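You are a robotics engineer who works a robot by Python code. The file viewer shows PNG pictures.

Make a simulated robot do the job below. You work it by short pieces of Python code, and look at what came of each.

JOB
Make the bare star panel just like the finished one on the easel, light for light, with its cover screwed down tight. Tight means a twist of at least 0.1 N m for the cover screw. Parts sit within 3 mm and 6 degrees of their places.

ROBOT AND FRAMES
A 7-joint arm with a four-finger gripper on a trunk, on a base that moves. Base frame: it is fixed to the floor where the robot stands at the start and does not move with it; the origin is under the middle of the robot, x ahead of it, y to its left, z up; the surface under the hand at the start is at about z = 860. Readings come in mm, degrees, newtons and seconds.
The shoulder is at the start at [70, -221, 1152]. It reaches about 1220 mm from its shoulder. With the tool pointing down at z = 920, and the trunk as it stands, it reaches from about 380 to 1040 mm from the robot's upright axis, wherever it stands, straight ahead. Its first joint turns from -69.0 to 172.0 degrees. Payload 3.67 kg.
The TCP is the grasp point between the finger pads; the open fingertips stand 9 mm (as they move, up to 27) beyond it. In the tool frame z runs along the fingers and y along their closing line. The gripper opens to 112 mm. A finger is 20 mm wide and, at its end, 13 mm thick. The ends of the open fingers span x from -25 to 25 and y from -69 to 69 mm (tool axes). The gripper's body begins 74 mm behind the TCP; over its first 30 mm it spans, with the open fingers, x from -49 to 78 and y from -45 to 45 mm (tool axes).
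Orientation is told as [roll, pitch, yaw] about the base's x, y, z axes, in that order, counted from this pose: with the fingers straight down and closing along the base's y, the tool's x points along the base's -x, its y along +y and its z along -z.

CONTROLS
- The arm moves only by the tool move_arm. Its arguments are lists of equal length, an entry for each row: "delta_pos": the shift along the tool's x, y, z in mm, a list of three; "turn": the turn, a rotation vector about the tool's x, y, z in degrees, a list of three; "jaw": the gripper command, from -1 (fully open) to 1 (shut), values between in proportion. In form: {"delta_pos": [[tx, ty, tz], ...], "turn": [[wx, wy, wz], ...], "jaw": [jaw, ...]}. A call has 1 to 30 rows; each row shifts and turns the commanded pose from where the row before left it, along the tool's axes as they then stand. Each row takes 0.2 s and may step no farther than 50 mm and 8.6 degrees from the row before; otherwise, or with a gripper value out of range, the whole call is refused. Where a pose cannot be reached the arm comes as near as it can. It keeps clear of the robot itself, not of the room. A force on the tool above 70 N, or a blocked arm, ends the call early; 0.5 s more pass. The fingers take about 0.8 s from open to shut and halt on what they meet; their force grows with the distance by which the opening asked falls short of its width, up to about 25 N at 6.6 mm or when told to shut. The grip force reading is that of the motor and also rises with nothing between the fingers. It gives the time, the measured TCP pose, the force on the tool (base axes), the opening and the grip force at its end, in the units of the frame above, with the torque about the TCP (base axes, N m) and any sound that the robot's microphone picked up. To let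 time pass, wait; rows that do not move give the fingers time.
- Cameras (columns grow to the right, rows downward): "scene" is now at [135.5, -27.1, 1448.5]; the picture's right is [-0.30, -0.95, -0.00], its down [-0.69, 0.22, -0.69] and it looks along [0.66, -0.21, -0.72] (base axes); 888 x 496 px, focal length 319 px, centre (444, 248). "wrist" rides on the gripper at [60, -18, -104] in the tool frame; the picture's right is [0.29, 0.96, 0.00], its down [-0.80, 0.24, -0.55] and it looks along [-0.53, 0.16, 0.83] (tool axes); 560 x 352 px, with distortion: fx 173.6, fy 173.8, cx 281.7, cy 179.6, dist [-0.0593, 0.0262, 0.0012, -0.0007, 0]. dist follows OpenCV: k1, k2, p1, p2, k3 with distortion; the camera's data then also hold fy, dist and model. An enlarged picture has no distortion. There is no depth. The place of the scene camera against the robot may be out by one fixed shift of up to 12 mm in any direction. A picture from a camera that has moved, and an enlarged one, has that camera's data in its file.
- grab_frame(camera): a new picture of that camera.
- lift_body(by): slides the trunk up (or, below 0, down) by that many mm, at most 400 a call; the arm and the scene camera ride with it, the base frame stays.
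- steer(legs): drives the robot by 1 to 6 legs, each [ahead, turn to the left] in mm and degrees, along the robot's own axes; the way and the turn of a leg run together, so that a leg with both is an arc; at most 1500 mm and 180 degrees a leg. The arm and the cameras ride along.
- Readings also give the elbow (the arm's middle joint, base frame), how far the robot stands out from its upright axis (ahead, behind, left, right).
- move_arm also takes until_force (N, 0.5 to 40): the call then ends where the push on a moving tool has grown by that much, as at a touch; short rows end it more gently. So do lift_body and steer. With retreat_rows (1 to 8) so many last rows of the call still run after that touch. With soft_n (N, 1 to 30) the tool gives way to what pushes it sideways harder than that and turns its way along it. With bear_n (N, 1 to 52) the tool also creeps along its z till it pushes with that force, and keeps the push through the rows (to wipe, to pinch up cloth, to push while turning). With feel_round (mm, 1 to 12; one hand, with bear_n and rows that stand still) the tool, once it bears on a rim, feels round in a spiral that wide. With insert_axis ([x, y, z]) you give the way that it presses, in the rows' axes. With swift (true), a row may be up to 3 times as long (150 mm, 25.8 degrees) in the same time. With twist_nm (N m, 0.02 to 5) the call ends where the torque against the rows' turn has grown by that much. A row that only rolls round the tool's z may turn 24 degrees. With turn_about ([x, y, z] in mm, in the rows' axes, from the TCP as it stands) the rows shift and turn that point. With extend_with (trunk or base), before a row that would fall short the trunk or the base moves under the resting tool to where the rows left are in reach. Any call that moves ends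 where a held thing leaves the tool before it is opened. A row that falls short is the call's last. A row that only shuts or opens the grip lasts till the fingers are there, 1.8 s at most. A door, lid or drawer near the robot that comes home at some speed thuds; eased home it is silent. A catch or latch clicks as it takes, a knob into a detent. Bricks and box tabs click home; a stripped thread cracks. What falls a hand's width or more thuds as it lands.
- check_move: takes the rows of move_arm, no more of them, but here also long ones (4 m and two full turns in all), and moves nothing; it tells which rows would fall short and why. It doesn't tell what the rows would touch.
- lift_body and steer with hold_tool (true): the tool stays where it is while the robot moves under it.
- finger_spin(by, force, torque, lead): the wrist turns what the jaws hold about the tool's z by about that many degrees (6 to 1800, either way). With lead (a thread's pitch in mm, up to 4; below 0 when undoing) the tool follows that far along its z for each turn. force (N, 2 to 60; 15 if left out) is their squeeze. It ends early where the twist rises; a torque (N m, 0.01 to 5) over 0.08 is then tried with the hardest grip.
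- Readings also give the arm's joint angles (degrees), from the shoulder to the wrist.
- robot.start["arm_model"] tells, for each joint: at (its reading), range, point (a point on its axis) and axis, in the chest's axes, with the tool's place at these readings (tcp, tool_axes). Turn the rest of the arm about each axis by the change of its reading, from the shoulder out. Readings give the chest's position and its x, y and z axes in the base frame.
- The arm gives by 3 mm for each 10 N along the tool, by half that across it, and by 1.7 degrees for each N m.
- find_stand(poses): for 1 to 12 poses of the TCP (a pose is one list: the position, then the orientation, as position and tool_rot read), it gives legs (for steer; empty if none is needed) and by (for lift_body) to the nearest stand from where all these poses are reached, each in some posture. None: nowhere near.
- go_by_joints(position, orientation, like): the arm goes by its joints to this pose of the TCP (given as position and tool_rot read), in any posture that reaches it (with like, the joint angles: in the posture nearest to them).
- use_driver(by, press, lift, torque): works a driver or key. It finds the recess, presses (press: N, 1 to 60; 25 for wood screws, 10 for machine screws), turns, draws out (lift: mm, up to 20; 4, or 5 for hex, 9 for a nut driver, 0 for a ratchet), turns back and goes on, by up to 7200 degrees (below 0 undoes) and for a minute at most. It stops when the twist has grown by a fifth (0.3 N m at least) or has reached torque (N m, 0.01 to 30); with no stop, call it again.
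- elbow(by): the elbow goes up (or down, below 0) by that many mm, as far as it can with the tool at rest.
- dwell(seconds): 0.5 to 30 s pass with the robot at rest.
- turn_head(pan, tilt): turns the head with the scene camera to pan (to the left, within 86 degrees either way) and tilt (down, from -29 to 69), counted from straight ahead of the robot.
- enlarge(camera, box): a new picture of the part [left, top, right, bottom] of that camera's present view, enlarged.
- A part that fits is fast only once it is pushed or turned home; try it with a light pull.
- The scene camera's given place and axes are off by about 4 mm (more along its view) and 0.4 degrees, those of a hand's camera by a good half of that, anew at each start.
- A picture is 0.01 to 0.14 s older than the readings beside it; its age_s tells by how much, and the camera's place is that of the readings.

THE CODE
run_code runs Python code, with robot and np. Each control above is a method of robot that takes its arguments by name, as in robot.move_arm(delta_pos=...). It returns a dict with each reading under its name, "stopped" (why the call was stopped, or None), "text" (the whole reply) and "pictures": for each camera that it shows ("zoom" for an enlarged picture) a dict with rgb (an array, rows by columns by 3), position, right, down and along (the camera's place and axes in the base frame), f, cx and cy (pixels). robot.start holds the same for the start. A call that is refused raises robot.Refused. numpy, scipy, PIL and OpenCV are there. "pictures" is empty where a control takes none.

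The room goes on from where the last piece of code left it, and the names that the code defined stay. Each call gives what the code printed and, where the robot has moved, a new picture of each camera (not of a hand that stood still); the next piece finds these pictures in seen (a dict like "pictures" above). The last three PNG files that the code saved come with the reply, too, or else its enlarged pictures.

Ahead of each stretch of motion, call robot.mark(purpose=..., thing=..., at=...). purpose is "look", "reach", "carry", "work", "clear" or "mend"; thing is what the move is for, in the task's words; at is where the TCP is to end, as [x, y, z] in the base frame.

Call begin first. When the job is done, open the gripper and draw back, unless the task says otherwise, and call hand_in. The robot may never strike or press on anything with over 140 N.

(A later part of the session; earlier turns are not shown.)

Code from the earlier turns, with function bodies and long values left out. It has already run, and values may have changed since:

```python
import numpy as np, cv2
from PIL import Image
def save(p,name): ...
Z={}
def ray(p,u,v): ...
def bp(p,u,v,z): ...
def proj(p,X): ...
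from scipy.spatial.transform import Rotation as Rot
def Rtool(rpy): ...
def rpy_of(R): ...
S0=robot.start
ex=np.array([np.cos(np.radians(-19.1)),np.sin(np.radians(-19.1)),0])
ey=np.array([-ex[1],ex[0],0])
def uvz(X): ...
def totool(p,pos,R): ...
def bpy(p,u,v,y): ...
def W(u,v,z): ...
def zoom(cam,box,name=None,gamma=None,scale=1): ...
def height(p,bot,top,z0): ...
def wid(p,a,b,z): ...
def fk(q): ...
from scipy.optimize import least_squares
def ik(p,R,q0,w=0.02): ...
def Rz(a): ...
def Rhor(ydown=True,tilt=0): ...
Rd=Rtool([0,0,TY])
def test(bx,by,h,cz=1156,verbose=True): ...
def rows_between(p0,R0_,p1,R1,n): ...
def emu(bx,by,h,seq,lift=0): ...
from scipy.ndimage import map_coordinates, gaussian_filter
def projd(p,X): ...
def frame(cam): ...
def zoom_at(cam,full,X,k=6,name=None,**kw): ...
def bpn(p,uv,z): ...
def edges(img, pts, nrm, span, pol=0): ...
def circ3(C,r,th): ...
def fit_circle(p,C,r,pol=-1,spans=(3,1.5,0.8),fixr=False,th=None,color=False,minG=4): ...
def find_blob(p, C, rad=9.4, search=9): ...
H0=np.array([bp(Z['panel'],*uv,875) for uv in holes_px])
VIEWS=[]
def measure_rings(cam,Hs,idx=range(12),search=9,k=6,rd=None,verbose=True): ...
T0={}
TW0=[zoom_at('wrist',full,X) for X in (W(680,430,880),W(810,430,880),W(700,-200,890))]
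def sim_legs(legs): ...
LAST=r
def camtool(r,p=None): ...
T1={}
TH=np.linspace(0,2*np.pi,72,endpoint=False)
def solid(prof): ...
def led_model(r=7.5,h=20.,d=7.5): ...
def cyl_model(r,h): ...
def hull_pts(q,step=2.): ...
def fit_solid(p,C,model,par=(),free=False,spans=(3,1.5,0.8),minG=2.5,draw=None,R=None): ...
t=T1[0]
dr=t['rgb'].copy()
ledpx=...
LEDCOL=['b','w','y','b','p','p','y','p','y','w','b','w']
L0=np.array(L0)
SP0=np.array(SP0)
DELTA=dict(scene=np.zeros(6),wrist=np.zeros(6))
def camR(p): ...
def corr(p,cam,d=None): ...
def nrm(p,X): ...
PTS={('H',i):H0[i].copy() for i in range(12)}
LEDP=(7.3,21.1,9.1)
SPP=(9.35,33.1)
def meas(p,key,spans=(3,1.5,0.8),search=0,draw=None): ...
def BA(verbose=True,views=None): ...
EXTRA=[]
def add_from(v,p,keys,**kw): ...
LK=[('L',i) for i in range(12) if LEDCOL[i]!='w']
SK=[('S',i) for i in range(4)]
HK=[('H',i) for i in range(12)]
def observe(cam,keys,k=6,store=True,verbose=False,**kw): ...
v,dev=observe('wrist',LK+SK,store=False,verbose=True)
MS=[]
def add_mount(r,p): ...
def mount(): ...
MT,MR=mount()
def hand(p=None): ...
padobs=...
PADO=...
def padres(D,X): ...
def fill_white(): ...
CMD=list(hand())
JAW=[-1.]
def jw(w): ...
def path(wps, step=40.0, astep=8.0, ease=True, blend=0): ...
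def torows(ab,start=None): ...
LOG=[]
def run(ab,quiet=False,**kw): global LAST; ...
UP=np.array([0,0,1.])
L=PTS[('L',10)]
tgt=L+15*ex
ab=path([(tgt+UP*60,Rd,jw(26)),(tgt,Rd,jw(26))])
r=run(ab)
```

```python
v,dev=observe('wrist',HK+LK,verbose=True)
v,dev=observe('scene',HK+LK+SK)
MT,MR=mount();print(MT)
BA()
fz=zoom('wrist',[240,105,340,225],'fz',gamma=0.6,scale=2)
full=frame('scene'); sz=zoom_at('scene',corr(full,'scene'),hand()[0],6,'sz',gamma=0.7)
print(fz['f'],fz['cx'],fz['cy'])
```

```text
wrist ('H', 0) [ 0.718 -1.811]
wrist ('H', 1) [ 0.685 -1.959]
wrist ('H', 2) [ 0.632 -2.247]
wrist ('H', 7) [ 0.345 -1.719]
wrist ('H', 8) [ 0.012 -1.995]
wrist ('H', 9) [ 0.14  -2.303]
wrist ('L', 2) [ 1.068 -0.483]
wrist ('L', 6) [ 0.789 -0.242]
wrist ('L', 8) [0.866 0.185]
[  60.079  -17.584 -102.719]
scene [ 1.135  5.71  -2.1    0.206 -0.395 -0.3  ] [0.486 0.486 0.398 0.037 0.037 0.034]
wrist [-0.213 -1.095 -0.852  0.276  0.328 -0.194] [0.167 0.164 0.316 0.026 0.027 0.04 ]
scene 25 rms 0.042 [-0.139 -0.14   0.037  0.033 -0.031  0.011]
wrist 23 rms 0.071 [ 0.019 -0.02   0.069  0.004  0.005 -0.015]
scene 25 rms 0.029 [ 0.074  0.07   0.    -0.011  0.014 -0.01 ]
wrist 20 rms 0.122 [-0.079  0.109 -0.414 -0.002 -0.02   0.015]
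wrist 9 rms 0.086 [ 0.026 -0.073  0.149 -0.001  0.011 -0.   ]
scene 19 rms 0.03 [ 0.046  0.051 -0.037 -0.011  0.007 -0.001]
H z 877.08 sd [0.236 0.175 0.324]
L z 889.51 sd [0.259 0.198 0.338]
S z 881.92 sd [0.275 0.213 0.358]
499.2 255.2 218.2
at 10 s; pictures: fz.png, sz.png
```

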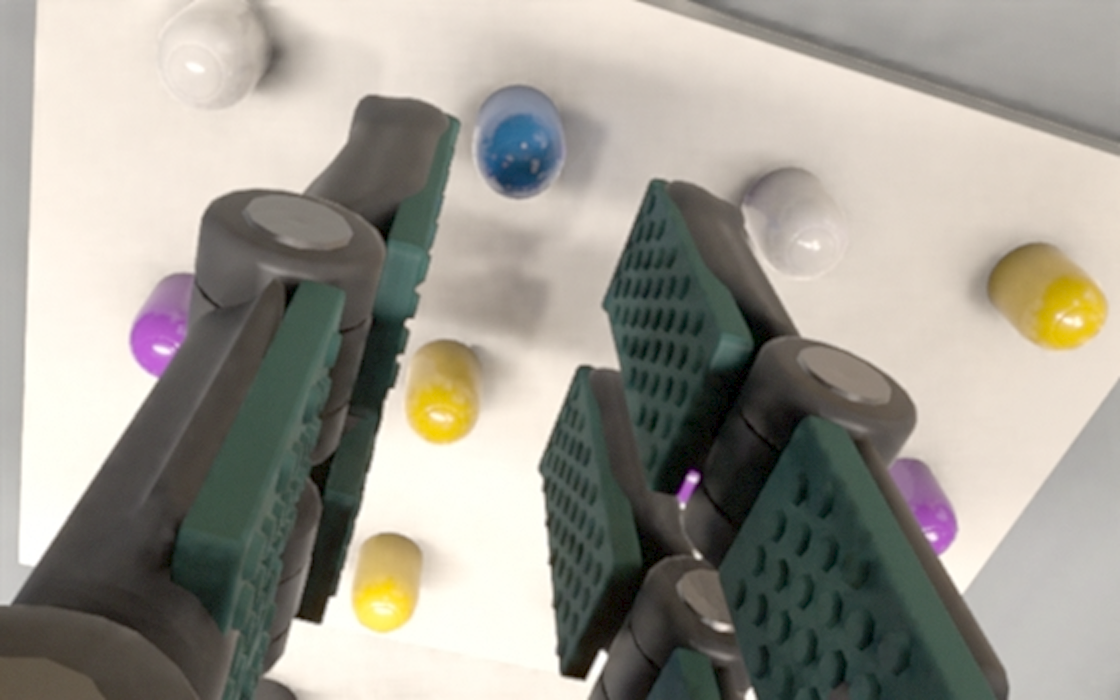

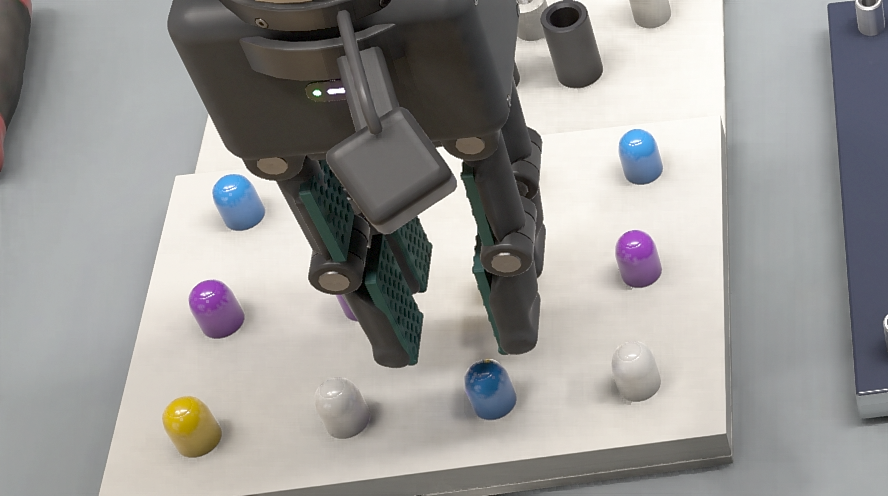

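```python
hp,hR=hand(); qw=totool(corr(fz,'wrist'),hp,hR); qs=totool(corr(sz,'scene'),hp,hR)
def tri(rays):
    A=np.zeros((3,3));b=np.zeros(3)
    for o,d in rays: M=np.eye(3)-np.outer(d,d);A+=M;b+=M@o
    X=np.linalg.solve(A,b); return X,[round(float(np.linalg.norm(np.cross(X-o,d))),2) for o,d in rays]
for a,b in [((459,120),(503,353)),((652,181),(418,363)),((603,305),(423,315)),((578,367),(427,292)),((539,467),(432,247))]:
    print(tri([ray(qw,a[0]/2-.25,a[1]/2-.25),ray(qs,*b)]), bpy(qw,a[0]/2-.25,a[1]/2-.25,13 if a[0]>500 else -13))
print('knuckle',tri([ray(qw,297/2,221/2),ray(qs,506,262)]),tri([ray(qw,843/2,373/2),ray(qs,334,281)]))
full=frame('wrist'); fq=totool(corr(full,'wrist'),hp,hR)
def undist(p,u,v):
    K=np.array([[p['f'],0,p['cx']],[0,p['fy'],p['cy']],[0,0,1]]); n=cv2.undistortPoints(np.array([[[u,v]]],float),K,np.array(p['dist']))[0,0]
    d=p['right']*n[0]+p['down']*n[1]+p['along']; return p['position'],d/np.linalg.norm(d)
print('pivot',tri([undist(fq,194,231),ray(qs,470,146)]),tri([undist(fq,399,267),ray(qs,273,165)]))
for k in LK: print(k,uvz(PTS[k]))
```

```text
(array([ 23.654, -13.879,  29.206]), [0.5, 0.5]) [ 20.471 -13.     41.293]
(array([23.65 , 13.459, 29.161]), [0.27, 0.27]) [24.552 13.    26.121]
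(array([ 4.757, 13.367, 28.139]), [0.11, 0.11]) [ 5.62  13.    26.186]
(array([-7.952, 14.248, 31.964]), [0.07, 0.07]) [-5.135 13.    26.517]
(array([-27.286,  14.28 ,  31.443]), [0.04, 0.04]) [-23.894  13.     26.279]
knuckle (array([ 25.507, -26.259, -20.457]), [0.01, 0.01]) (array([ 25.666,  26.057, -20.36 ]), [0.0, 0.0])
pivot (array([ 26.324, -28.106, -76.7  ]), [0.37, 0.37]) (array([ 26.374,  27.394, -76.626]), [0.0, 0.0])
('L', 0) [721.466 512.219 889.509]
('L', 2) [722.345 412.517 889.504]
('L', 3) [722.801 362.647 889.507]
('L', 4) [671.62  511.863 889.508]
('L', 5) [672.055 461.982 889.507]
('L', 6) [672.47  412.109 889.504]
('L', 7) [672.94  362.275 889.507]
('L', 8) [621.774 511.416 889.505]
('L', 10) [622.584 411.729 889.507]
at 10 s; pictures: none, as the robot has not moved
```

```python
def sync(): CMD[0],CMD[1]=hand()
def tipz(w): return -29.2+np.sqrt(56.2**2-(w/2-14.5)**2)
fill_white(); GX=15.
def led_grasp(i):
    L=PTS[('L',i)]; t=L+GX*ex; t[2]=L[2]-10.55+3+26.7; return t
sync(); tgt=led_grasp(10)
r=run(path([(tgt,Rd,jw(26))],step=16))
v,dev=observe('wrist',HK+LK,verbose=True)
fz=zoom('wrist',[240,105,340,175],'fz',gamma=0.8,scale=1.5)
sz=zoom_at('scene',corr(frame('scene'),'scene'),hand()[0],6,'sz',gamma=0.7)
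```

```text
t=11.3 uvz=[638.19 409.9  907.65] err=[ 0.61 -1.83 -1.  ] rot=[ 0.04 -0.25  0.3 ] F=[ 0.1 -1.  -0.6] T=[ 0.02  0.02 -0.01] w=26.0 g=0.1 stop=None
    ["joints allow a turn about the tool's z of: [0.0, -270.0]"]
wrist ('H', 0) [-0.046  1.33 ]
wrist ('H', 1) [-0.12   1.543]
wrist ('H', 7) [0.318 0.98 ]
wrist ('L', 2) [-0.399  0.537]
wrist ('L', 6) [-0.117  0.405]
wrist ('L', 8) [-0.047 -0.159]
at 11 s; pictures: scene, wrist, fz.png, sz.png
```

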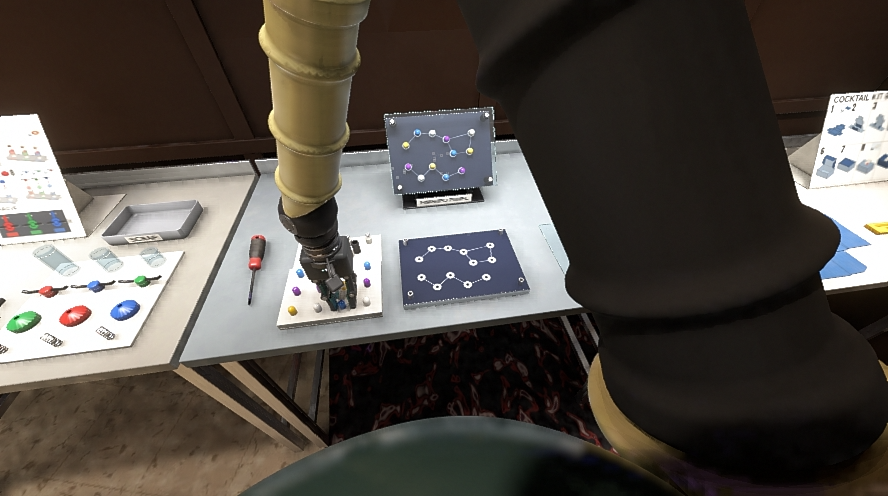

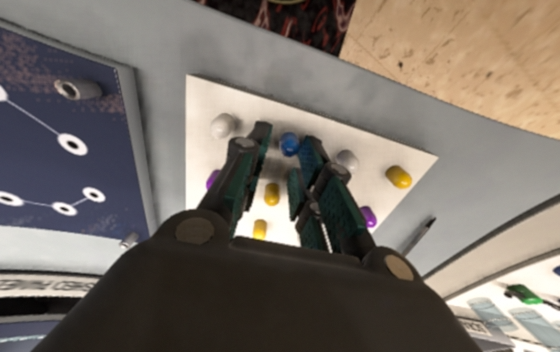

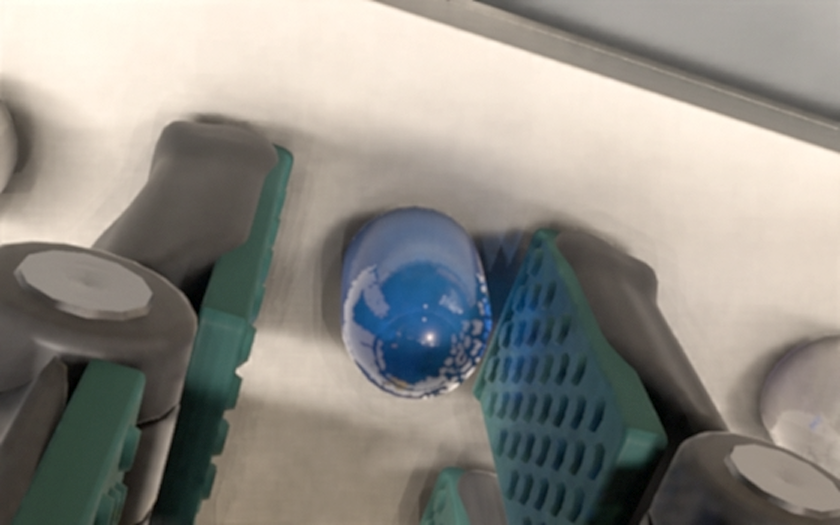

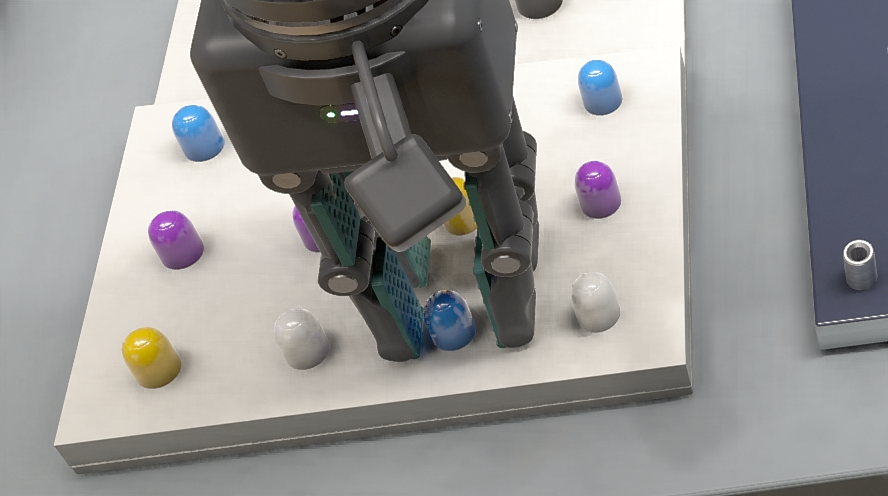

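```python
for v in VIEWS[4:]:
    if v['cam']=='wrist': hp,hR=hand(v); print(uvz(hp),uvz(np.degrees(Rot.from_matrix(hR@Rd.T).as_rotvec())))
hp,hR=hand();print('now',uvz(hp),uvz(np.degrees(Rot.from_matrix(hR@Rd.T).as_rotvec())))
print(uvz(LAST['position']),LAST['tool_rot'],LAST['joint angles'],LAST['chest position'],LAST['robot x, y, heading'])
v,dev=observe('scene',HK+LK+SK,verbose=False)
print(np.mean([d for d in dev.values()],0), v['position'],VIEWS[2]['position'],VIEWS[5]['position'])
BA()
q=corr(fz,'wrist'); f=fit_solid(q,PTS[('L',10)],led_model,LEDP); print(f, hR.T@(f['C']-hp))
```

```text
[636.924 413.516 948.584] [ 0.141  0.134 -0.217]
[638.189 409.902 907.654] [ 0.043 -0.247  0.296]
now [638.189 409.902 907.654] [ 0.043 -0.247  0.296]
[639.407 410.102 906.9  ] [0.0, -0.2, -18.8] [145.1, -13.3, 27.3, 119.1, -13.5, -24.6, 50.5] [170.4, 217.6, 1156.7] [171.9, 217.1, -10.1]
[0.262 0.003 0.   ] [ 298.4  165.9 1448.9] [ 298.3  166.6 1448.5] [ 298.5  166.6 1448.4]
scene [ 1.215  6.125 -2.551  0.217 -0.395 -0.271] [0.457 0.459 0.39  0.034 0.034 0.032]
wrist [-0.157 -1.17  -0.89   0.244  0.31  -0.165] [0.164 0.161 0.314 0.023 0.026 0.037]
scene 25 rms 0.036 [-0.111 -0.12   0.026  0.027 -0.023  0.009]
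wrist 23 rms 0.073 [ 0.014 -0.079  0.113  0.012  0.004 -0.019]
scene 25 rms 0.026 [ 0.054  0.048  0.019 -0.007  0.012 -0.009]
wrist 20 rms 0.121 [-0.067  0.237 -0.315 -0.009 -0.017  0.013]
wrist 9 rms 0.078 [ 0.147 -0.073  0.593 -0.001  0.031 -0.001]
scene 19 rms 0.025 [ 0.026  0.031 -0.022 -0.007  0.004  0.001]
wrist 6 rms 0.047 [-0.106 -0.006 -0.143 -0.001 -0.011  0.004]
scene 18 rms 0.025 [ 0.019  0.027 -0.024 -0.005  0.002 -0.   ]
H z 876.44 sd [0.223 0.169 0.311]
L z 888.9 sd [0.25  0.185 0.322]
S z 881.31 sd [0.266 0.2   0.342]
{'C': array([723.544, 185.827, 888.901]), 'par': array([ 7.3, 21.1,  9.1]), 'inl': np.float64(0.56), 'rms': np.float64(0.1332394143888708)} [15.351  2.516 18.689]
at 11 s; pictures: 250_zoom.png, 251_zoom.png, 252_zoom.png
```

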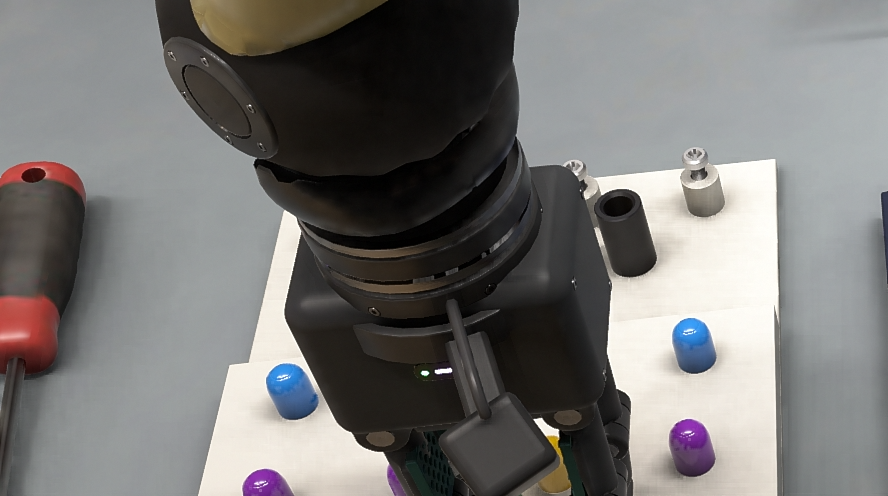

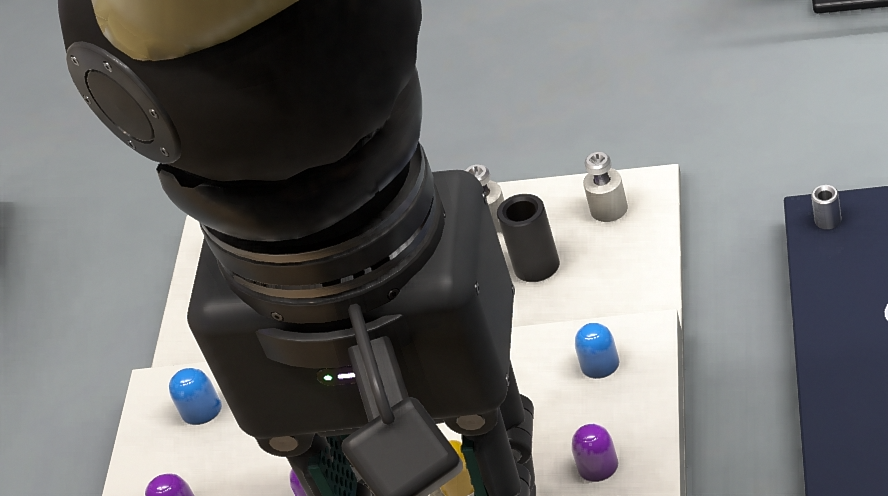

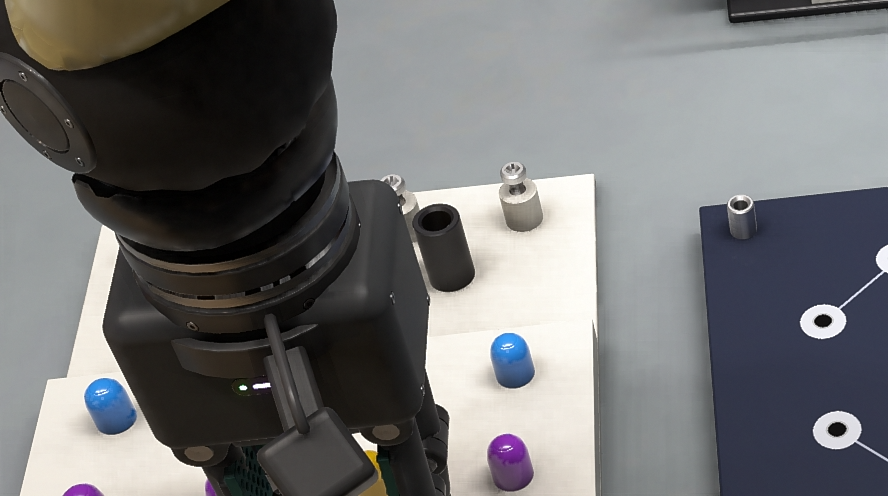

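```python
h0=hand()[0]
t=CMD[0]+2.2*ey-0.4*ex+0.5*UP
r=run([(CMD[0]+(t-CMD[0])*0.6,Rd,jw(23)),(t,Rd,jw(20))])
hp,hR=hand(); print(uvz(hp-h0))
fz=zoom('wrist',[240,105,340,175],'fz',gamma=0.8,scale=1.5)
q=corr(fz,'wrist'); f=fit_solid(q,PTS[('L',10)],led_model,LEDP); print(f, hR.T@(f['C']-hp))
v,dev=observe('wrist',HK+LK,verbose=True)
```

```text
t=11.9 uvz=[637.09 411.86 908.02] err=[-0.09 -2.07 -1.14] rot=[ 0.01 -0.32  0.3 ] F=[-0.2 -0.6  0.2] T=[-0.02 -0.01 -0.02] w=20.2 g=0.1 stop=None
    ["joints allow a turn about the tool's z of: [0.0, -270.0]"]
[-1.097  1.96   0.367]
{'C': array([723.498, 185.124, 888.901]), 'par': array([ 7.3, 21.1,  9.1]), 'inl': np.float64(0.6933333333333334), 'rms': np.float64(0.16888092740943852)} [14.107 -0.119 19.042]
wrist ('H', 0) [-0.419  1.211]
wrist ('H', 1) [-0.489  1.467]
wrist ('H', 7) [0.087 0.937]
wrist ('L', 2) [-0.753 -0.122]
wrist ('L', 8) [-0.221 -1.16 ]
at 12 s; pictures: scene, wrist, fz.png
```

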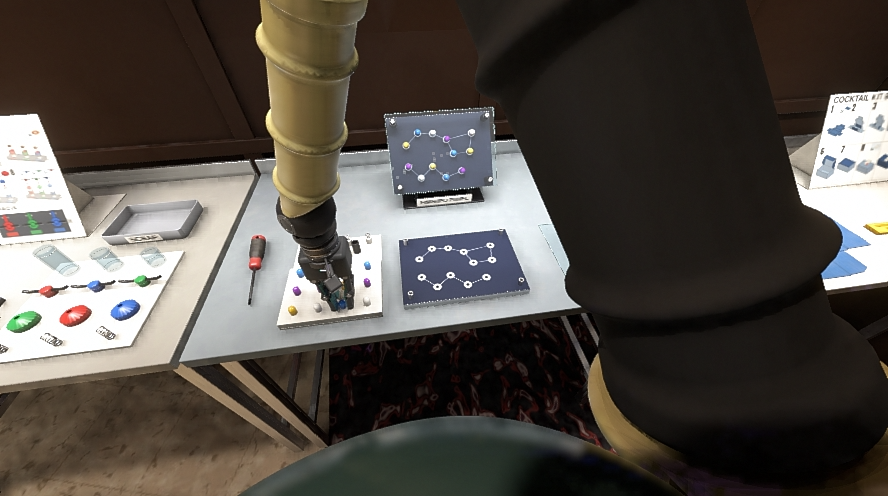

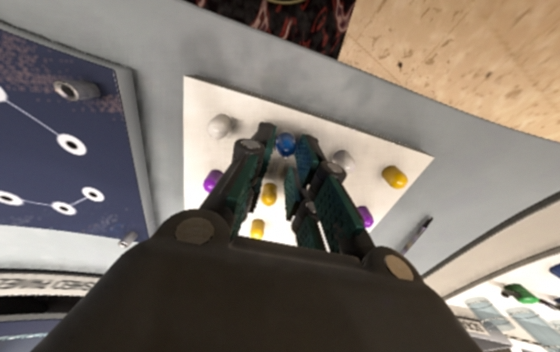

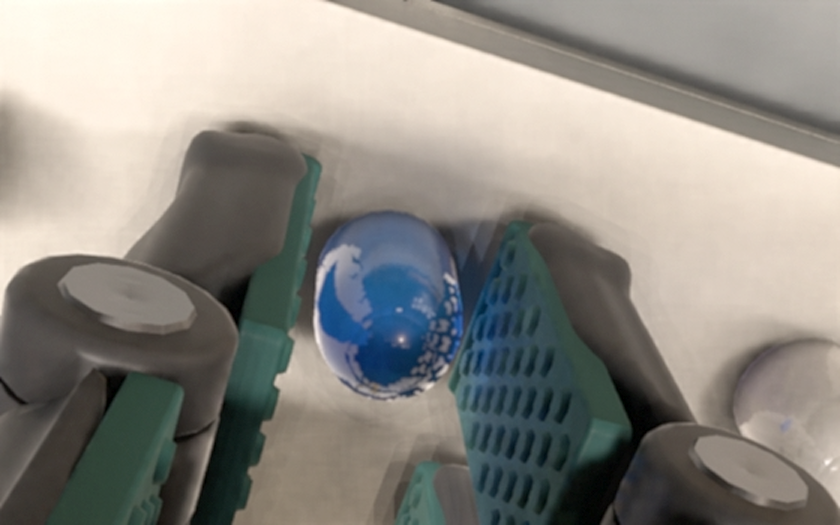

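```python
robot.mark(purpose='carry',thing='blue light',at=[float(x) for x in PTS[('H',10)]+GX*ex+UP*29.7])
p0=CMD[0].copy()
r=run([(p0,Rd,jw(6))])
ab=[(p0+UP*z,Rd,jw(6)) for z in (3,9,18,30,38)]
r=run(ab)
fz=zoom('wrist',[240,105,340,175],'fz',gamma=0.8,scale=1.5)
sz=zoom_at('scene',corr(frame('scene'),'scene'),hand()[0]-UP*25,8,'sz',gamma=0.8)
```

```text
t=12.5 uvz=[637.23 411.72 907.91] err=[ 0.05 -2.21 -1.24] rot=[ 0.02 -0.31  0.29] F=[-0.7  0.3  0.6] T=[-0.    0.01  0.01] w=15.0 g=19.7 stop=None
    ['mean force: [0.09, -0.17, -0.17]', "joints allow a turn about the tool's z of: [0.0, -270.0]"]
t=13.9 uvz=[637.11 412.78 945.4 ] err=[-0.08 -1.15 -1.75] rot=[ 0.02 -0.2   0.37] F=[-0.3  0.1  0. ] T=[ 0.01 -0.05 -0.03] w=15.0 g=20.1 stop=None
    ["joints allow a turn about the tool's z of: [10.0, -270.0]"]
at 14 s; pictures: scene, wrist, fz.png, sz.png
```

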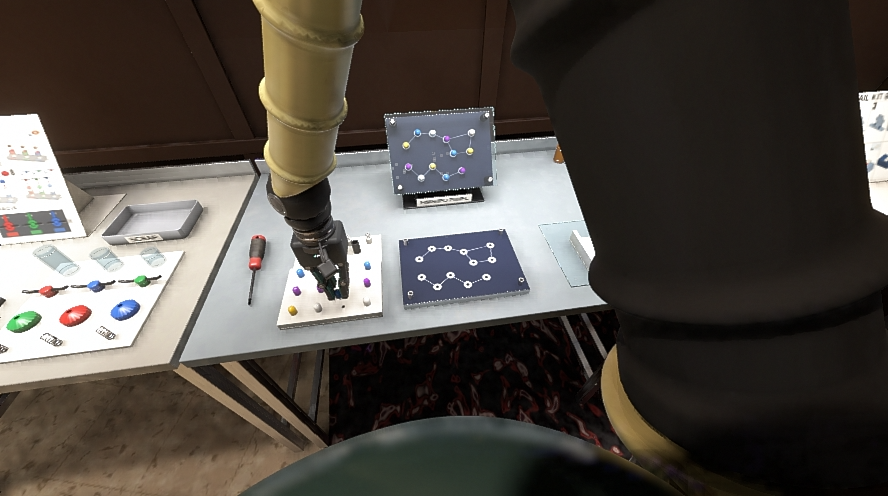

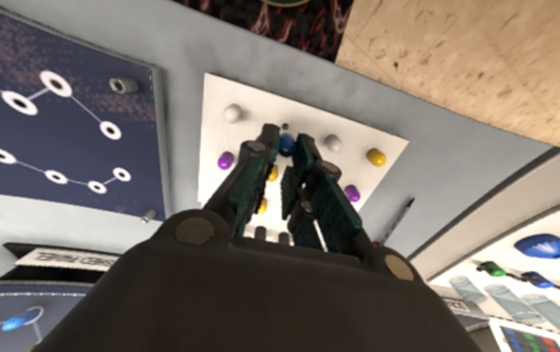

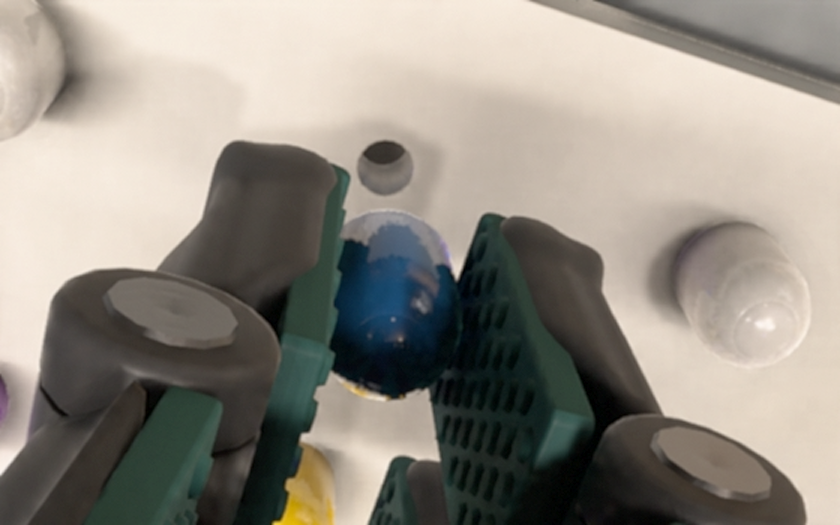

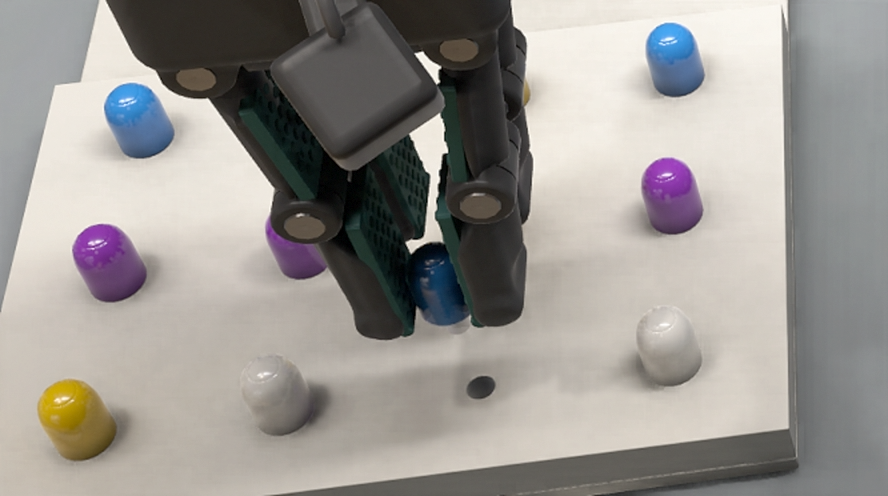

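```python
import inspect
src=inspect.getsource(BA) if False else None
def BA(verbose=True,views=None):
    views=views or VIEWS
    keys=sorted({k for v in views for k in v['obs']}); ki={k:i for i,k in enumerate(keys)}; nk=len(keys); nv=len(views)
    pre=[(v['cam'],camR(v),np.array(v['position']),np.array([ki[k] for k in v['obs']],int),np.array(list(v['obs'].values())).reshape(-1,2)) for v in views]
    grp=[np.array([ki[k] for k in keys if k[0]==g],int) for g in 'HLSPK']; X0=np.array([PTS[k] for k in keys])
    SE=np.array([[.5,.5,.5,.08,.08,.08] if v['cam']=='wrist' else [.15,.15,.15,.02,.02,.02] for v in views])
    lk=[k for k in keys if k[0]=='L']; G=np.array([[-50*(k[1]//4),-50*(k[1]%4)] for k in lk],float); G-=G.mean(0); li=[ki[k] for k in lk]
    def parts(x):
        D=dict(scene=x[:6],wrist=x[6:12]); X=x[12:12+3*nk].reshape(-1,3); E=x[12+3*nk:].reshape(-1,6); out=[]
        for (cam,Rg,pg,ii,o),e in zip(pre,E):
            d=D[cam]+e; Rt=Rg@Rot.from_rotvec(np.radians(d[3:])).as_matrix(); Y=(X[ii]-pg-Rg@d[:3])@Rt
            out.append(((Y[:,:2]/Y[:,2:]-o)*Y[:,2:]))
        return D,X,E,out
    def f(x):
        D,X,E,out=parts(x)
        r=[o.ravel()/0.07 for o in out]
        r+=[D['scene']/np.array([8,8,8,.4,.4,.4]),D['wrist']/np.array([2.5,2.5,2.5,.25,.25,.25]),(E/SE).ravel(),((X-X0)/30).ravel()]
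        r+=[(X[g,2]-X[g,2].mean())/0.03 for g in grp if len(g)>1]
        Y=X[li,:2]-X[li,:2].mean(0); r.append([(np.sqrt((Y**2).sum()/(G**2).sum())-1)/0.0005])
        for fn in EXTRA: r.append(fn(D,{k:X[i] for k,i in ki.items()}))
        return np.concatenate(r)
    s=least_squares(f,np.r_[DELTA['scene'],DELTA['wrist'],X0.ravel(),np.zeros(6*nv)],loss='soft_l1',f_scale=2.5,max_nfev=25)
    D,X,E,out=parts(s.x); DELTA.update({k:v.copy() for k,v in D.items()}); PTS.update({k:X[i].copy() for k,i in ki.items()})
    cov=np.linalg.inv(s.jac.T@s.jac); sd=np.sqrt(np.diag(cov))
    if verbose:
        print('scene',D['scene'],sd[:6]);print('wrist',D['wrist'],sd[6:12])
        for v,o,e in list(zip(views,out,E))[-10:]: print(v['cam'],len(o),'rms',np.sqrt((o**2).mean()).round(3) if len(o) else None,uvz(camR(v)@e[:3]),uvz(camR(v)@e[3:]))
        for g,n in zip(grp,'HLSPK'):
            if len(g): print(n,'z',X[g,2].mean().round(2),'sd',sd[12+3*g[0]:15+3*g[0]])
def pnp(v,st=0.7,sr=0.12):
    cam=v['cam']; X=np.array([PTS[k] for k in v['obs']]).reshape(-1,3); o=np.array(list(v['obs'].values())).reshape(-1,2); Rg=camR(v)
    def f(e):
        d=DELTA[cam]+e; Rt=Rg@Rot.from_rotvec(np.radians(d[3:])).as_matrix(); Y=(X-v['position']-Rg@d[:3])@Rt
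        return np.r_[((Y[:,:2]/Y[:,2:]-o)*Y[:,2:]).ravel()/0.07,e[:3]/st,e[3:]/sr]
    s=least_squares(f,np.zeros(6),loss='soft_l1',f_scale=2); e=s.x
    q=corr(v,cam,e); return q,e,np.sqrt(np.mean(s.fun[:-6]**2))*0.07 if len(X) else 0
INH=np.array([14.1,-0.1,29.6])   # base of the held light in the hand frame
OFF=np.zeros(3)
h=PTS[('H',10)]; hov=h+UP*30-Rd@INH
off=CMD[0]-hand()[0]; print(off)
top=CMD[0].copy()
r=run(path([(top+UP*6+(hov-top)*np.array([.1,.1,0]),Rd,jw(6)),(np.r_[hov[:2]+off[:2],top[2]+6],Rd,jw(6)),(hov+off,Rd,jw(6))],step=40))
v,dev=observe('wrist',HK,verbose=True); q,e,rms=pnp(v); print(e,rms,uvz(hand(q)[0]-hand(v)[0]))
v2,dev=observe('scene',HK+LK[:-1]+SK)
BA()
fz=zoom('wrist',[240,95,340,165],'fz',gamma=0.8,scale=1.5)
sz=zoom_at('scene',corr(frame('scene'),'scene'),h+UP*15,10,'sz',gamma=0.8)
```

```text
[0.448 1.064 1.754]
t=16.8 uvz=[659.11 142.5  936.32] err=[ 0.92 -0.07 -1.47] rot=[-0.07 -0.15  0.21] F=[-0.1 -0.1 -0.8] T=[-0.01  0.01 -0.02] w=15.0 g=19.6 stop=None
    ["joints allow a turn about the tool's z of: [140.0, -250.0]"]
wrist ('H', 2) [-1.189  0.533]
wrist ('H', 4) [-1.172  1.04 ]
wrist ('H', 5) [-0.91   0.968]
wrist ('H', 7) [-0.91   0.371]
wrist ('H', 8) [-0.736  0.477]
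wrist ('H', 11) [-0.794  0.782]
[-0.486  0.642 -0.097 -0.047 -0.029 -0.055] 0.03350933751364966 [ 0.701 -0.361  0.491]
scene [ 0.973  6.531 -2.87   0.219 -0.369 -0.177] [0.635 0.446 0.478 0.029 0.048 0.048]
wrist [-0.064 -1.402 -0.896  0.138  0.285 -0.075] [0.198 0.181 0.316 0.044 0.051 0.06 ]
wrist 23 rms 0.06 [-0.312  0.069 -0.456] [-0.061  0.011  0.004]
scene 25 rms 0.021 [-0.018 -0.057 -0.075] [-0.014  0.003  0.   ]
wrist 20 rms 0.096 [ 0.038 -0.846  0.78 ] [ 0.062 -0.003 -0.05 ]
wrist 9 rms 0.042 [ 0.291  0.152 -0.784] [ 0.066 -0.011  0.043]
scene 19 rms 0.018 [-0.033 -0.033  0.018] [ 0.001  0.004 -0.004]
wrist 6 rms 0.017 [ 0.184  0.076 -0.2  ] [ 0.005 -0.006 -0.031]
scene 18 rms 0.017 [-0.041 -0.02   0.021] [ 0.001  0.001 -0.002]
wrist 5 rms 0.023 [-0.253  0.435  0.698] [-0.012  0.016 -0.004]
wrist 6 rms 0.026 [ 0.518 -0.369  0.018] [-0.05  -0.014  0.02 ]
scene 21 rms 0.018 [-0.108 -0.09   0.042] [-0.002  0.005  0.001]
H z 875.91 sd [0.33  0.279 0.39 ]
L z 888.42 sd [0.372 0.31  0.389]
S z 880.62 sd [0.376 0.339 0.402]
at 17 s; pictures: scene, wrist, fz.png, sz.png
```

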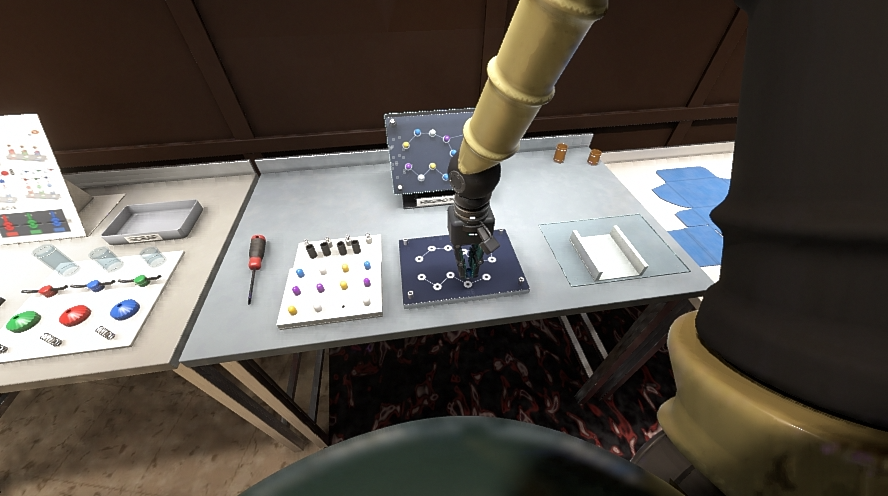

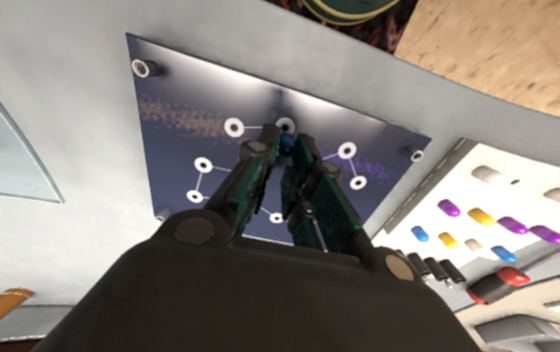

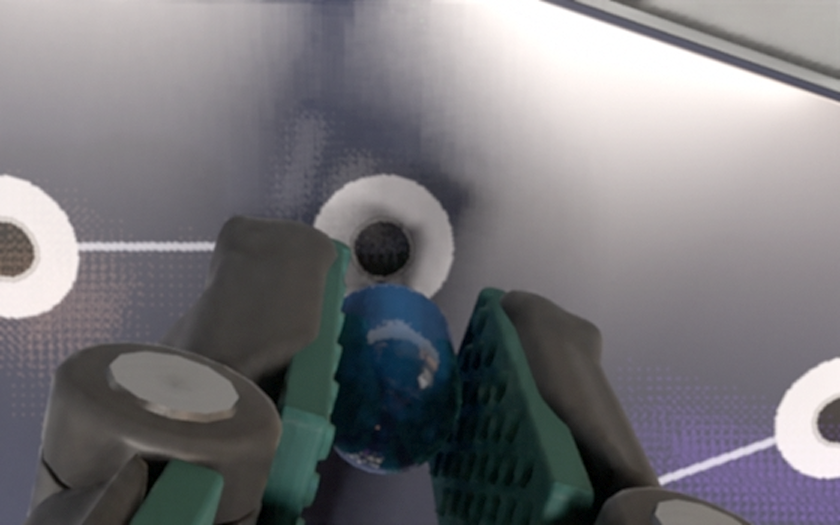

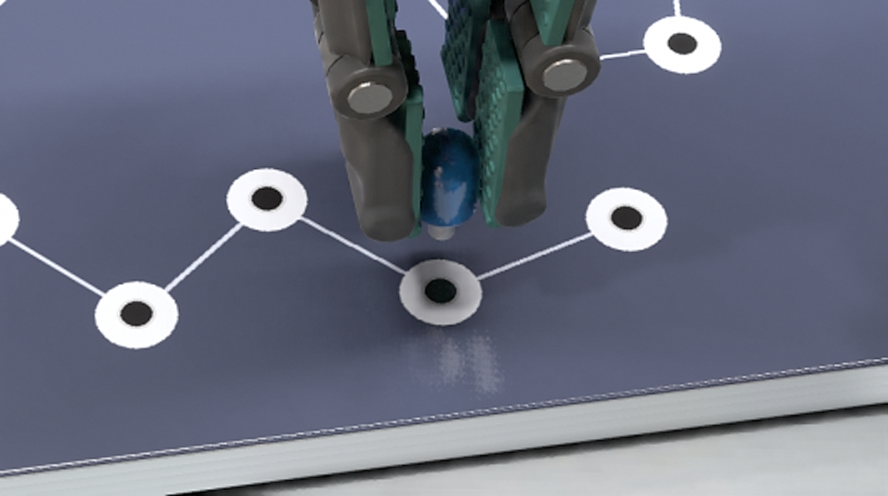

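```python
fill_white()
def true_hand(keys=None,verbose=False):
    v,dev=observe('wrist',keys or HK,store=True); q,e,rms=pnp(v); hp,hR=hand(q)
    if verbose: print('pnp n',len(v['obs']),'rms',round(rms,3),'shift',uvz(hp-hand(v)[0]))
    return hp,hR,e
def scene_fix(keys):
    v,dev=observe('scene',keys,store=False); q,e,rms=pnp(v,0.15,0.02); return e
qh,ew,_=pnp(VIEWS[-2]); hp,hR=hand(qh); es=pnp(VIEWS[-1],.15,.02)[1]
qw=corr(fz,'wrist',DELTA['wrist']+ew); qs=corr(sz,'scene',DELTA['scene']+es)
C0=hp+hR@(INH-[0,0,10.55])
d1=fz['rgb'].copy();d2=sz['rgb'].copy()
f1=fit_solid(qw,C0,led_model,LEDP,spans=(1.5,0.8,0.5),draw=d1);f2=fit_solid(qs,C0,led_model,LEDP,spans=(1.5,0.8,0.5),draw=d2)
print(f1,f2)
def rayto(p,X): d=X-p['position']; return p['position'],d/np.linalg.norm(d)
X,res=tri([rayto(qw,f1['C']),rayto(qs,f2['C'])]); print('led',uvz(X),res,'in hand',hR.T@(X-hp),'hole',uvz(PTS[('H',10)]))
az=np.arctan2(*(qs['position']-X)[[1,0]])
for Ls in (8,9,10,11,12):
    f=fit_circle(qs,X-UP*(10.55+Ls),3.2,pol=-1,spans=(1.5,.8,.5),th=az+np.linspace(-1.5,1.5,40)); print(Ls,uvz(f['C']),f['r'],f['inl'],f['rms'])
f=fit_circle(qs,PTS[('H',10)],3.6,pol=1,spans=(1,.5)); print('hole',uvz(f['C']),f['r'])
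f=fit_circle(qw,PTS[('H',10)],3.6,pol=1,spans=(1,.5)); print('hole',uvz(f['C']),f['r'])
Image.fromarray(cv2.resize(d1[110:330,150:370],None,fx=3,fy=3)).save('d1.png');Image.fromarray(cv2.resize(d2[110:330,330:550],None,fx=3,fy=3)).save('d2.png')
```

```text
{'C': array([656.503, -77.063, 917.254]), 'par': array([ 7.3, 21.1,  9.1]), 'inl': np.float64(0.5333333333333333), 'rms': np.float64(0.13463132131005762)} {'C': array([655.867, -77.18 , 917.254]), 'par': array([ 7.3, 21.1,  9.1]), 'inl': np.float64(0.5428571428571428), 'rms': np.float64(0.1408168974052884)}
led [645.444 141.814 917.042] [0.29, 0.29] in hand [14.264 -0.15  19.261] hole [643.891 141.383 875.901]
8 [643.823 142.405 898.492] 2.939625319602769 1.0 0.024997689267024257
9 [644.596 142.199 897.492] 2.944988813025135 1.0 0.025038198697244298
10 [645.369 141.993 896.492] 2.9503847730338677 1.0 0.025091216272135015
11 [646.143 141.788 895.492] 2.955702616640034 1.0 0.025117999337750784
Traceback (most recent call last):
  File "code23", line 19, in <module>
    f=fit_circle(qs,X-UP*(10.55+Ls),3.2,pol=-1,spans=(1.5,.8,.5),th=az+np.linspace(-1.5,1.5,40)); print(Ls,uvz(f['C']),f['r'],f['inl'],f['rms'])
                                                                                                               ~^^^^^
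TypeError: 'NoneType' object is not subscriptable
at 17 s; pictures: none, as the robot has not moved
```

```python
STEM=10.
h=PTS[('H',10)]; tip=X-UP*(10.55+STEM); INH=hR.T@(X-UP*10.55-hp); print(INH)
d=h+UP*2-tip; p0=CMD[0].copy(); lat=d*[1,1,0]
r=run([(p0+lat+UP*d[2]*0.35,Rd,JAW[0]),(p0+lat+UP*d[2]*0.8,Rd,JAW[0]),(p0+d,Rd,JAW[0])])
hp,hR,ew=true_hand(verbose=True); tip=hp+hR@(INH+[0,0,STEM]); print('tip-hole',uvz(tip-h),'cmd-true',uvz(CMD[0]-hp))
es=scene_fix([('H',i) for i in (0,7,8,11,4,5)])
sz=zoom_at('scene',corr(frame('scene'),'scene'),h+UP*10,12,'sz',gamma=0.8); qs=corr(sz,'scene',DELTA['scene']+es)
f=fit_circle(qs,tip,2.95,pol=0,spans=(1,.5),th=az+np.linspace(-1.5,1.5,40),fixr=True); print(f and uvz(f['C']-h),f)
```

```text
[14.293 -0.128 29.811]
t=18.4 uvz=[658.75 140.17 917.82] err=[ 2.11 -1.97 -1.38] rot=[-0.07 -0.15  0.23] F=[0.5 0.5 0.1] T=[-0.02  0.02 -0.05] w=15.0 g=19.7 stop=None
    ["joints allow a turn about the tool's z of: [140.0, -250.0]"]
pnp n 5 rms 0.011 shift [-1.116  0.132  0.367]
tip-hole [-0.476 -1.328  2.447] cmd-true [-0.998  1.841  1.016]
[-0.766 -1.068  2.447] {'C': array([653.634, -77.852, 878.348]), 'r': 2.95, 'inl': np.float64(0.65), 'rms': np.float64(0.028979208762008334)}
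at 18 s; pictures: scene, wrist, sz.png
```

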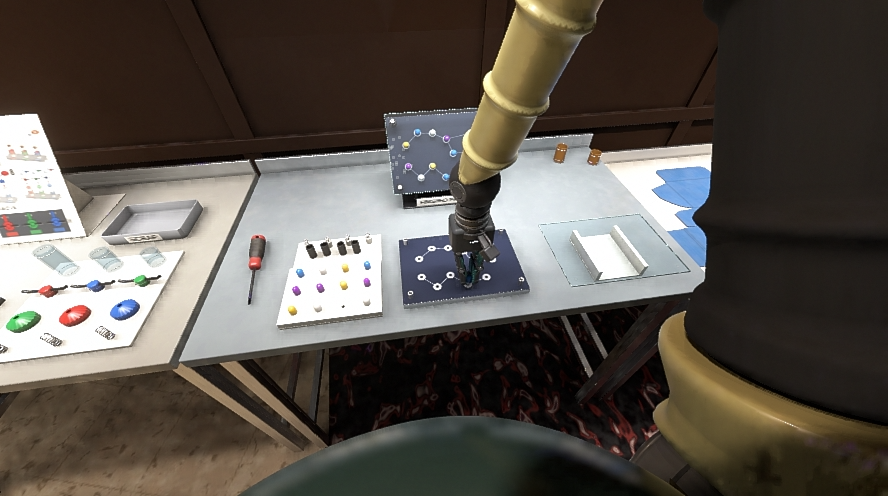

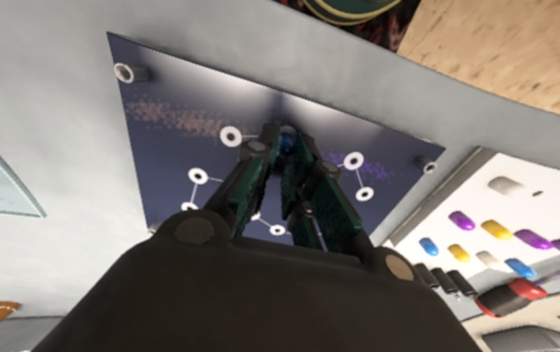

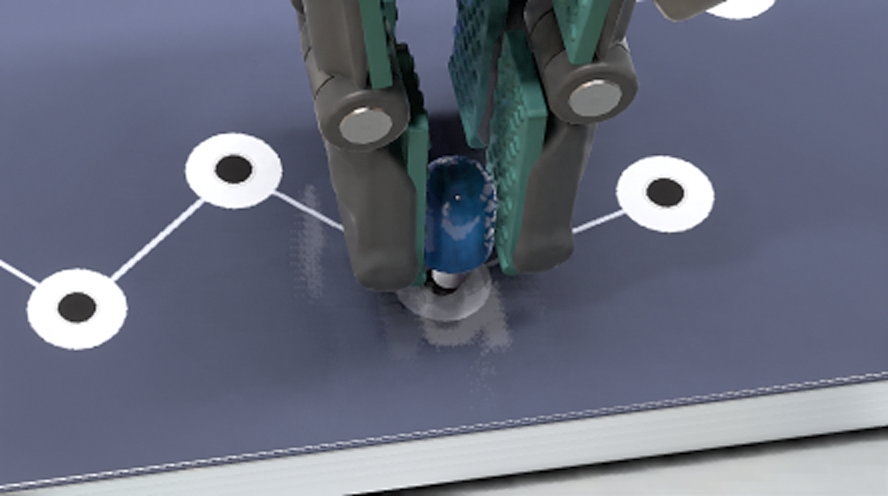

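```python
d=0.6*ex+1.2*ey-1.2*UP; p0=CMD[0].copy()
r=run([(p0+d,Rd,JAW[0])])
def stem_check(h,name='sz'):
    hp,hR,ew=true_hand(); tip=hp+hR@(INH+[0,0,STEM])
    es=scene_fix(FREEH())
    sz=zoom_at('scene',corr(frame('scene'),'scene'),h+UP*10,12,name,gamma=0.8); qs=corr(sz,'scene',DELTA['scene']+es)
    az=np.arctan2(*(qs['position']-h)[[1,0]])
    f=fit_circle(qs,tip,2.95,pol=0,spans=(1,.5),th=az+np.linspace(-1.5,1.5,40),fixr=True)
    print('n',len(VIEWS[-1]['obs']),'tip-hole wrist',uvz(tip-h).round(2),'scene',f and (uvz(f['C']-h).round(2),f['inl']),'cmd-true',uvz(CMD[0]-hp).round(2))
    return tip,f
PLACED=[]
def FREEH(): return [('H',i) for i in range(12) if i not in PLACED]
tip,f=stem_check(h); print(LAST['joint angles'])
for l in LOG: print(l[3])
```

```text
t=18.9 uvz=[657.23 140.99 918.68] err=[-0.   -2.35  0.68] rot=[-0.14 -0.14  0.21] F=[-0.1 -0.3 -1.4] T=[ 0.02 -0.02  0.01] w=15.0 g=19.7 stop=None
    ["joints allow a turn about the tool's z of: [140.0, -250.0]"]
n 5 tip-hole wrist [-0.28 -0.75  2.22] scene (array([-0.53, -0.42,  2.22]), np.float64(0.875)) cmd-true [-0.57  2.43  0.04]
[149.3, 6.2, 5.7, 132.2, -26.2, -19.2, 35.2]
[149.8, -13.5, 27.5, 118.9, -5.9, -28.6, 44.4]
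[145.1, -13.3, 27.3, 119.1, -13.5, -24.6, 50.5]
[145.3, -13.4, 27.5, 119.1, -13.3, -24.7, 50.6]
[145.3, -13.4, 27.5, 119.1, -13.3, -24.7, 50.6]
[148.6, -11.5, 28.7, 119.1, -12.6, -28.5, 49.9]
[151.3, 7.1, 6.3, 132.0, -26.0, -21.8, 35.1]
[149.3, 6.3, 5.6, 132.3, -26.3, -19.2, 35.2]
[149.3, 6.2, 5.7, 132.2, -26.2, -19.2, 35.2]
at 19 s; pictures: scene, wrist, sz.png
```

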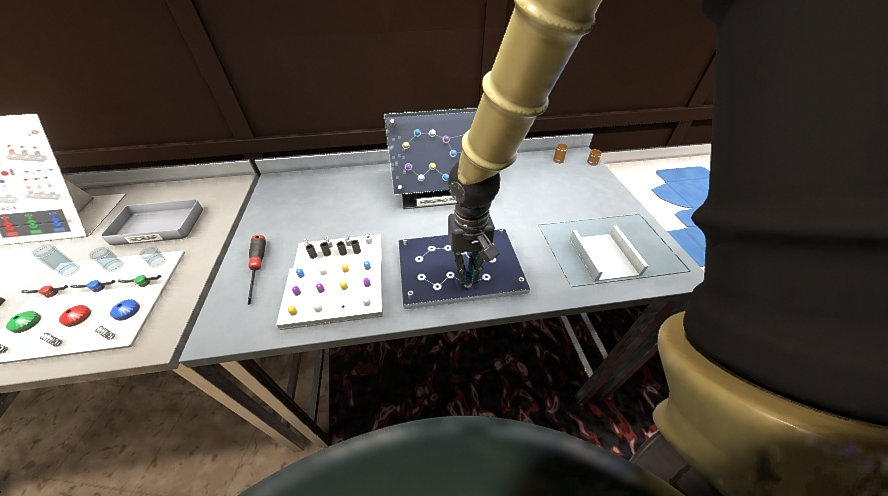

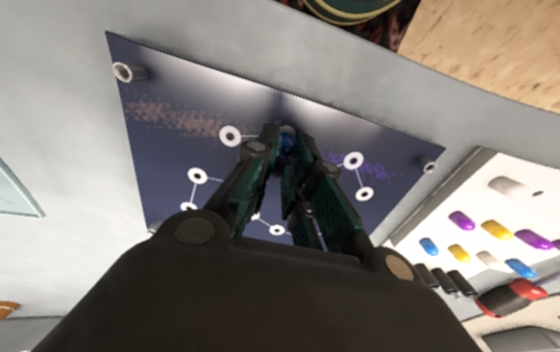

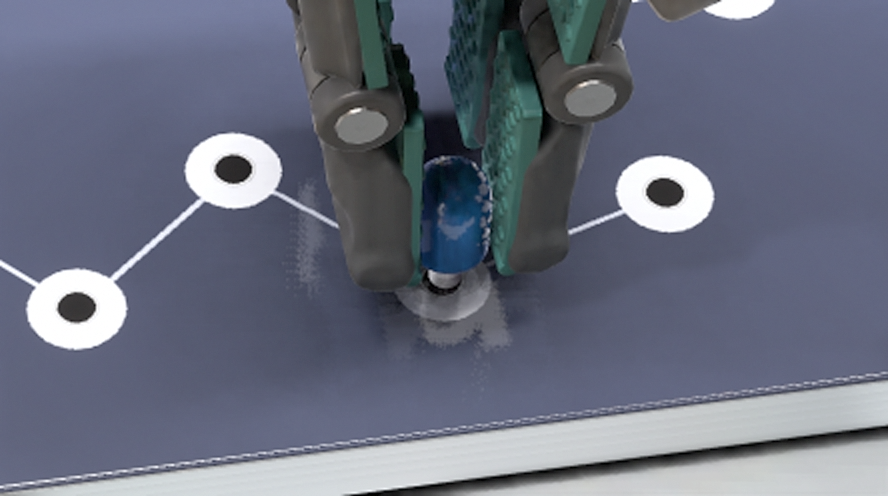

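```python
robot.mark(purpose='work',thing='blue light',at=[float(x) for x in h-Rd@INH])
p0=CMD[0]+0.35*ex+0.6*ey
r=run([(p0-UP*z,Rd,JAW[0]) for z in (1.5,4,7,10,12,13.5,15)],until_force=5)
print(r['text'])
hp,hR,ew=true_hand(verbose=True); print('base-hole',uvz(hp+hR@INH-h))
sz=zoom_at('scene',corr(frame('scene'),'scene'),h+UP*10,12,'sz',gamma=0.8)
```

```text
t=20.3 uvz=[657.95 142.42 915.91] err=[ 0.36 -1.52 12.9 ] rot=[-0.14 -0.16  0.34] F=[-1.8  0.9  0.7] T=[ 0.03  0.06 -0.03] w=15.0 g=18.7 stop=stopped in row 4: the force on the tool changed by as much as was asked; the commanded pose now lies on the row's line, as far along as the tool got
    ["joints allow a turn about the tool's z of: [140.0, -250.0]", "stopped in row 4: the force on the tool changed by as much as was asked; the commanded pose now lies on the row's line, as far along as the tool got"]
time_s: 20.3
position: [669.2, -82.0, 915.7]
tool_rot: [-0.1, 0.0, -18.8]
wrist_force: [-1.4, 1.4, 0.7]
torque: [0.05, 0.05, -0.03]
gripper_width: 15.0
grasp_force: 18.7
joint angles: [148.9, 6.1, 5.6, 132.2, -26.1, -19.0, 35.2]
elbow: [483.6, -116.2, 1576.6]
joints allow a turn about the tool's z of: [140.0, -250.0]
trunk travel left (down, up): [-600.0, 240.0]
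robot x, y, heading: [171.9, 217.1, -10.1]
stands out: [610.0, 280.0, 300.0, 339.0]
chest position: [170.5, 217.9, 1155.7]
chest axes: [[0.9841, -0.1777, -0.0003], [0.1777, 0.9841, 0.0002], [0.0003, -0.0003, 1.0]]
head pan, tilt: [-17.5, 46.3]
stopped in row 4: the force on the tool changed by as much as was asked; the commanded pose now lies on the row's line, as far along as the tool got
pnp n 5 rms 0.026 shift [ 0.048 -0.867 -0.802]
base-hole [-0.147 -0.045  9.372]
at 20 s; pictures: scene, wrist, sz.png
```

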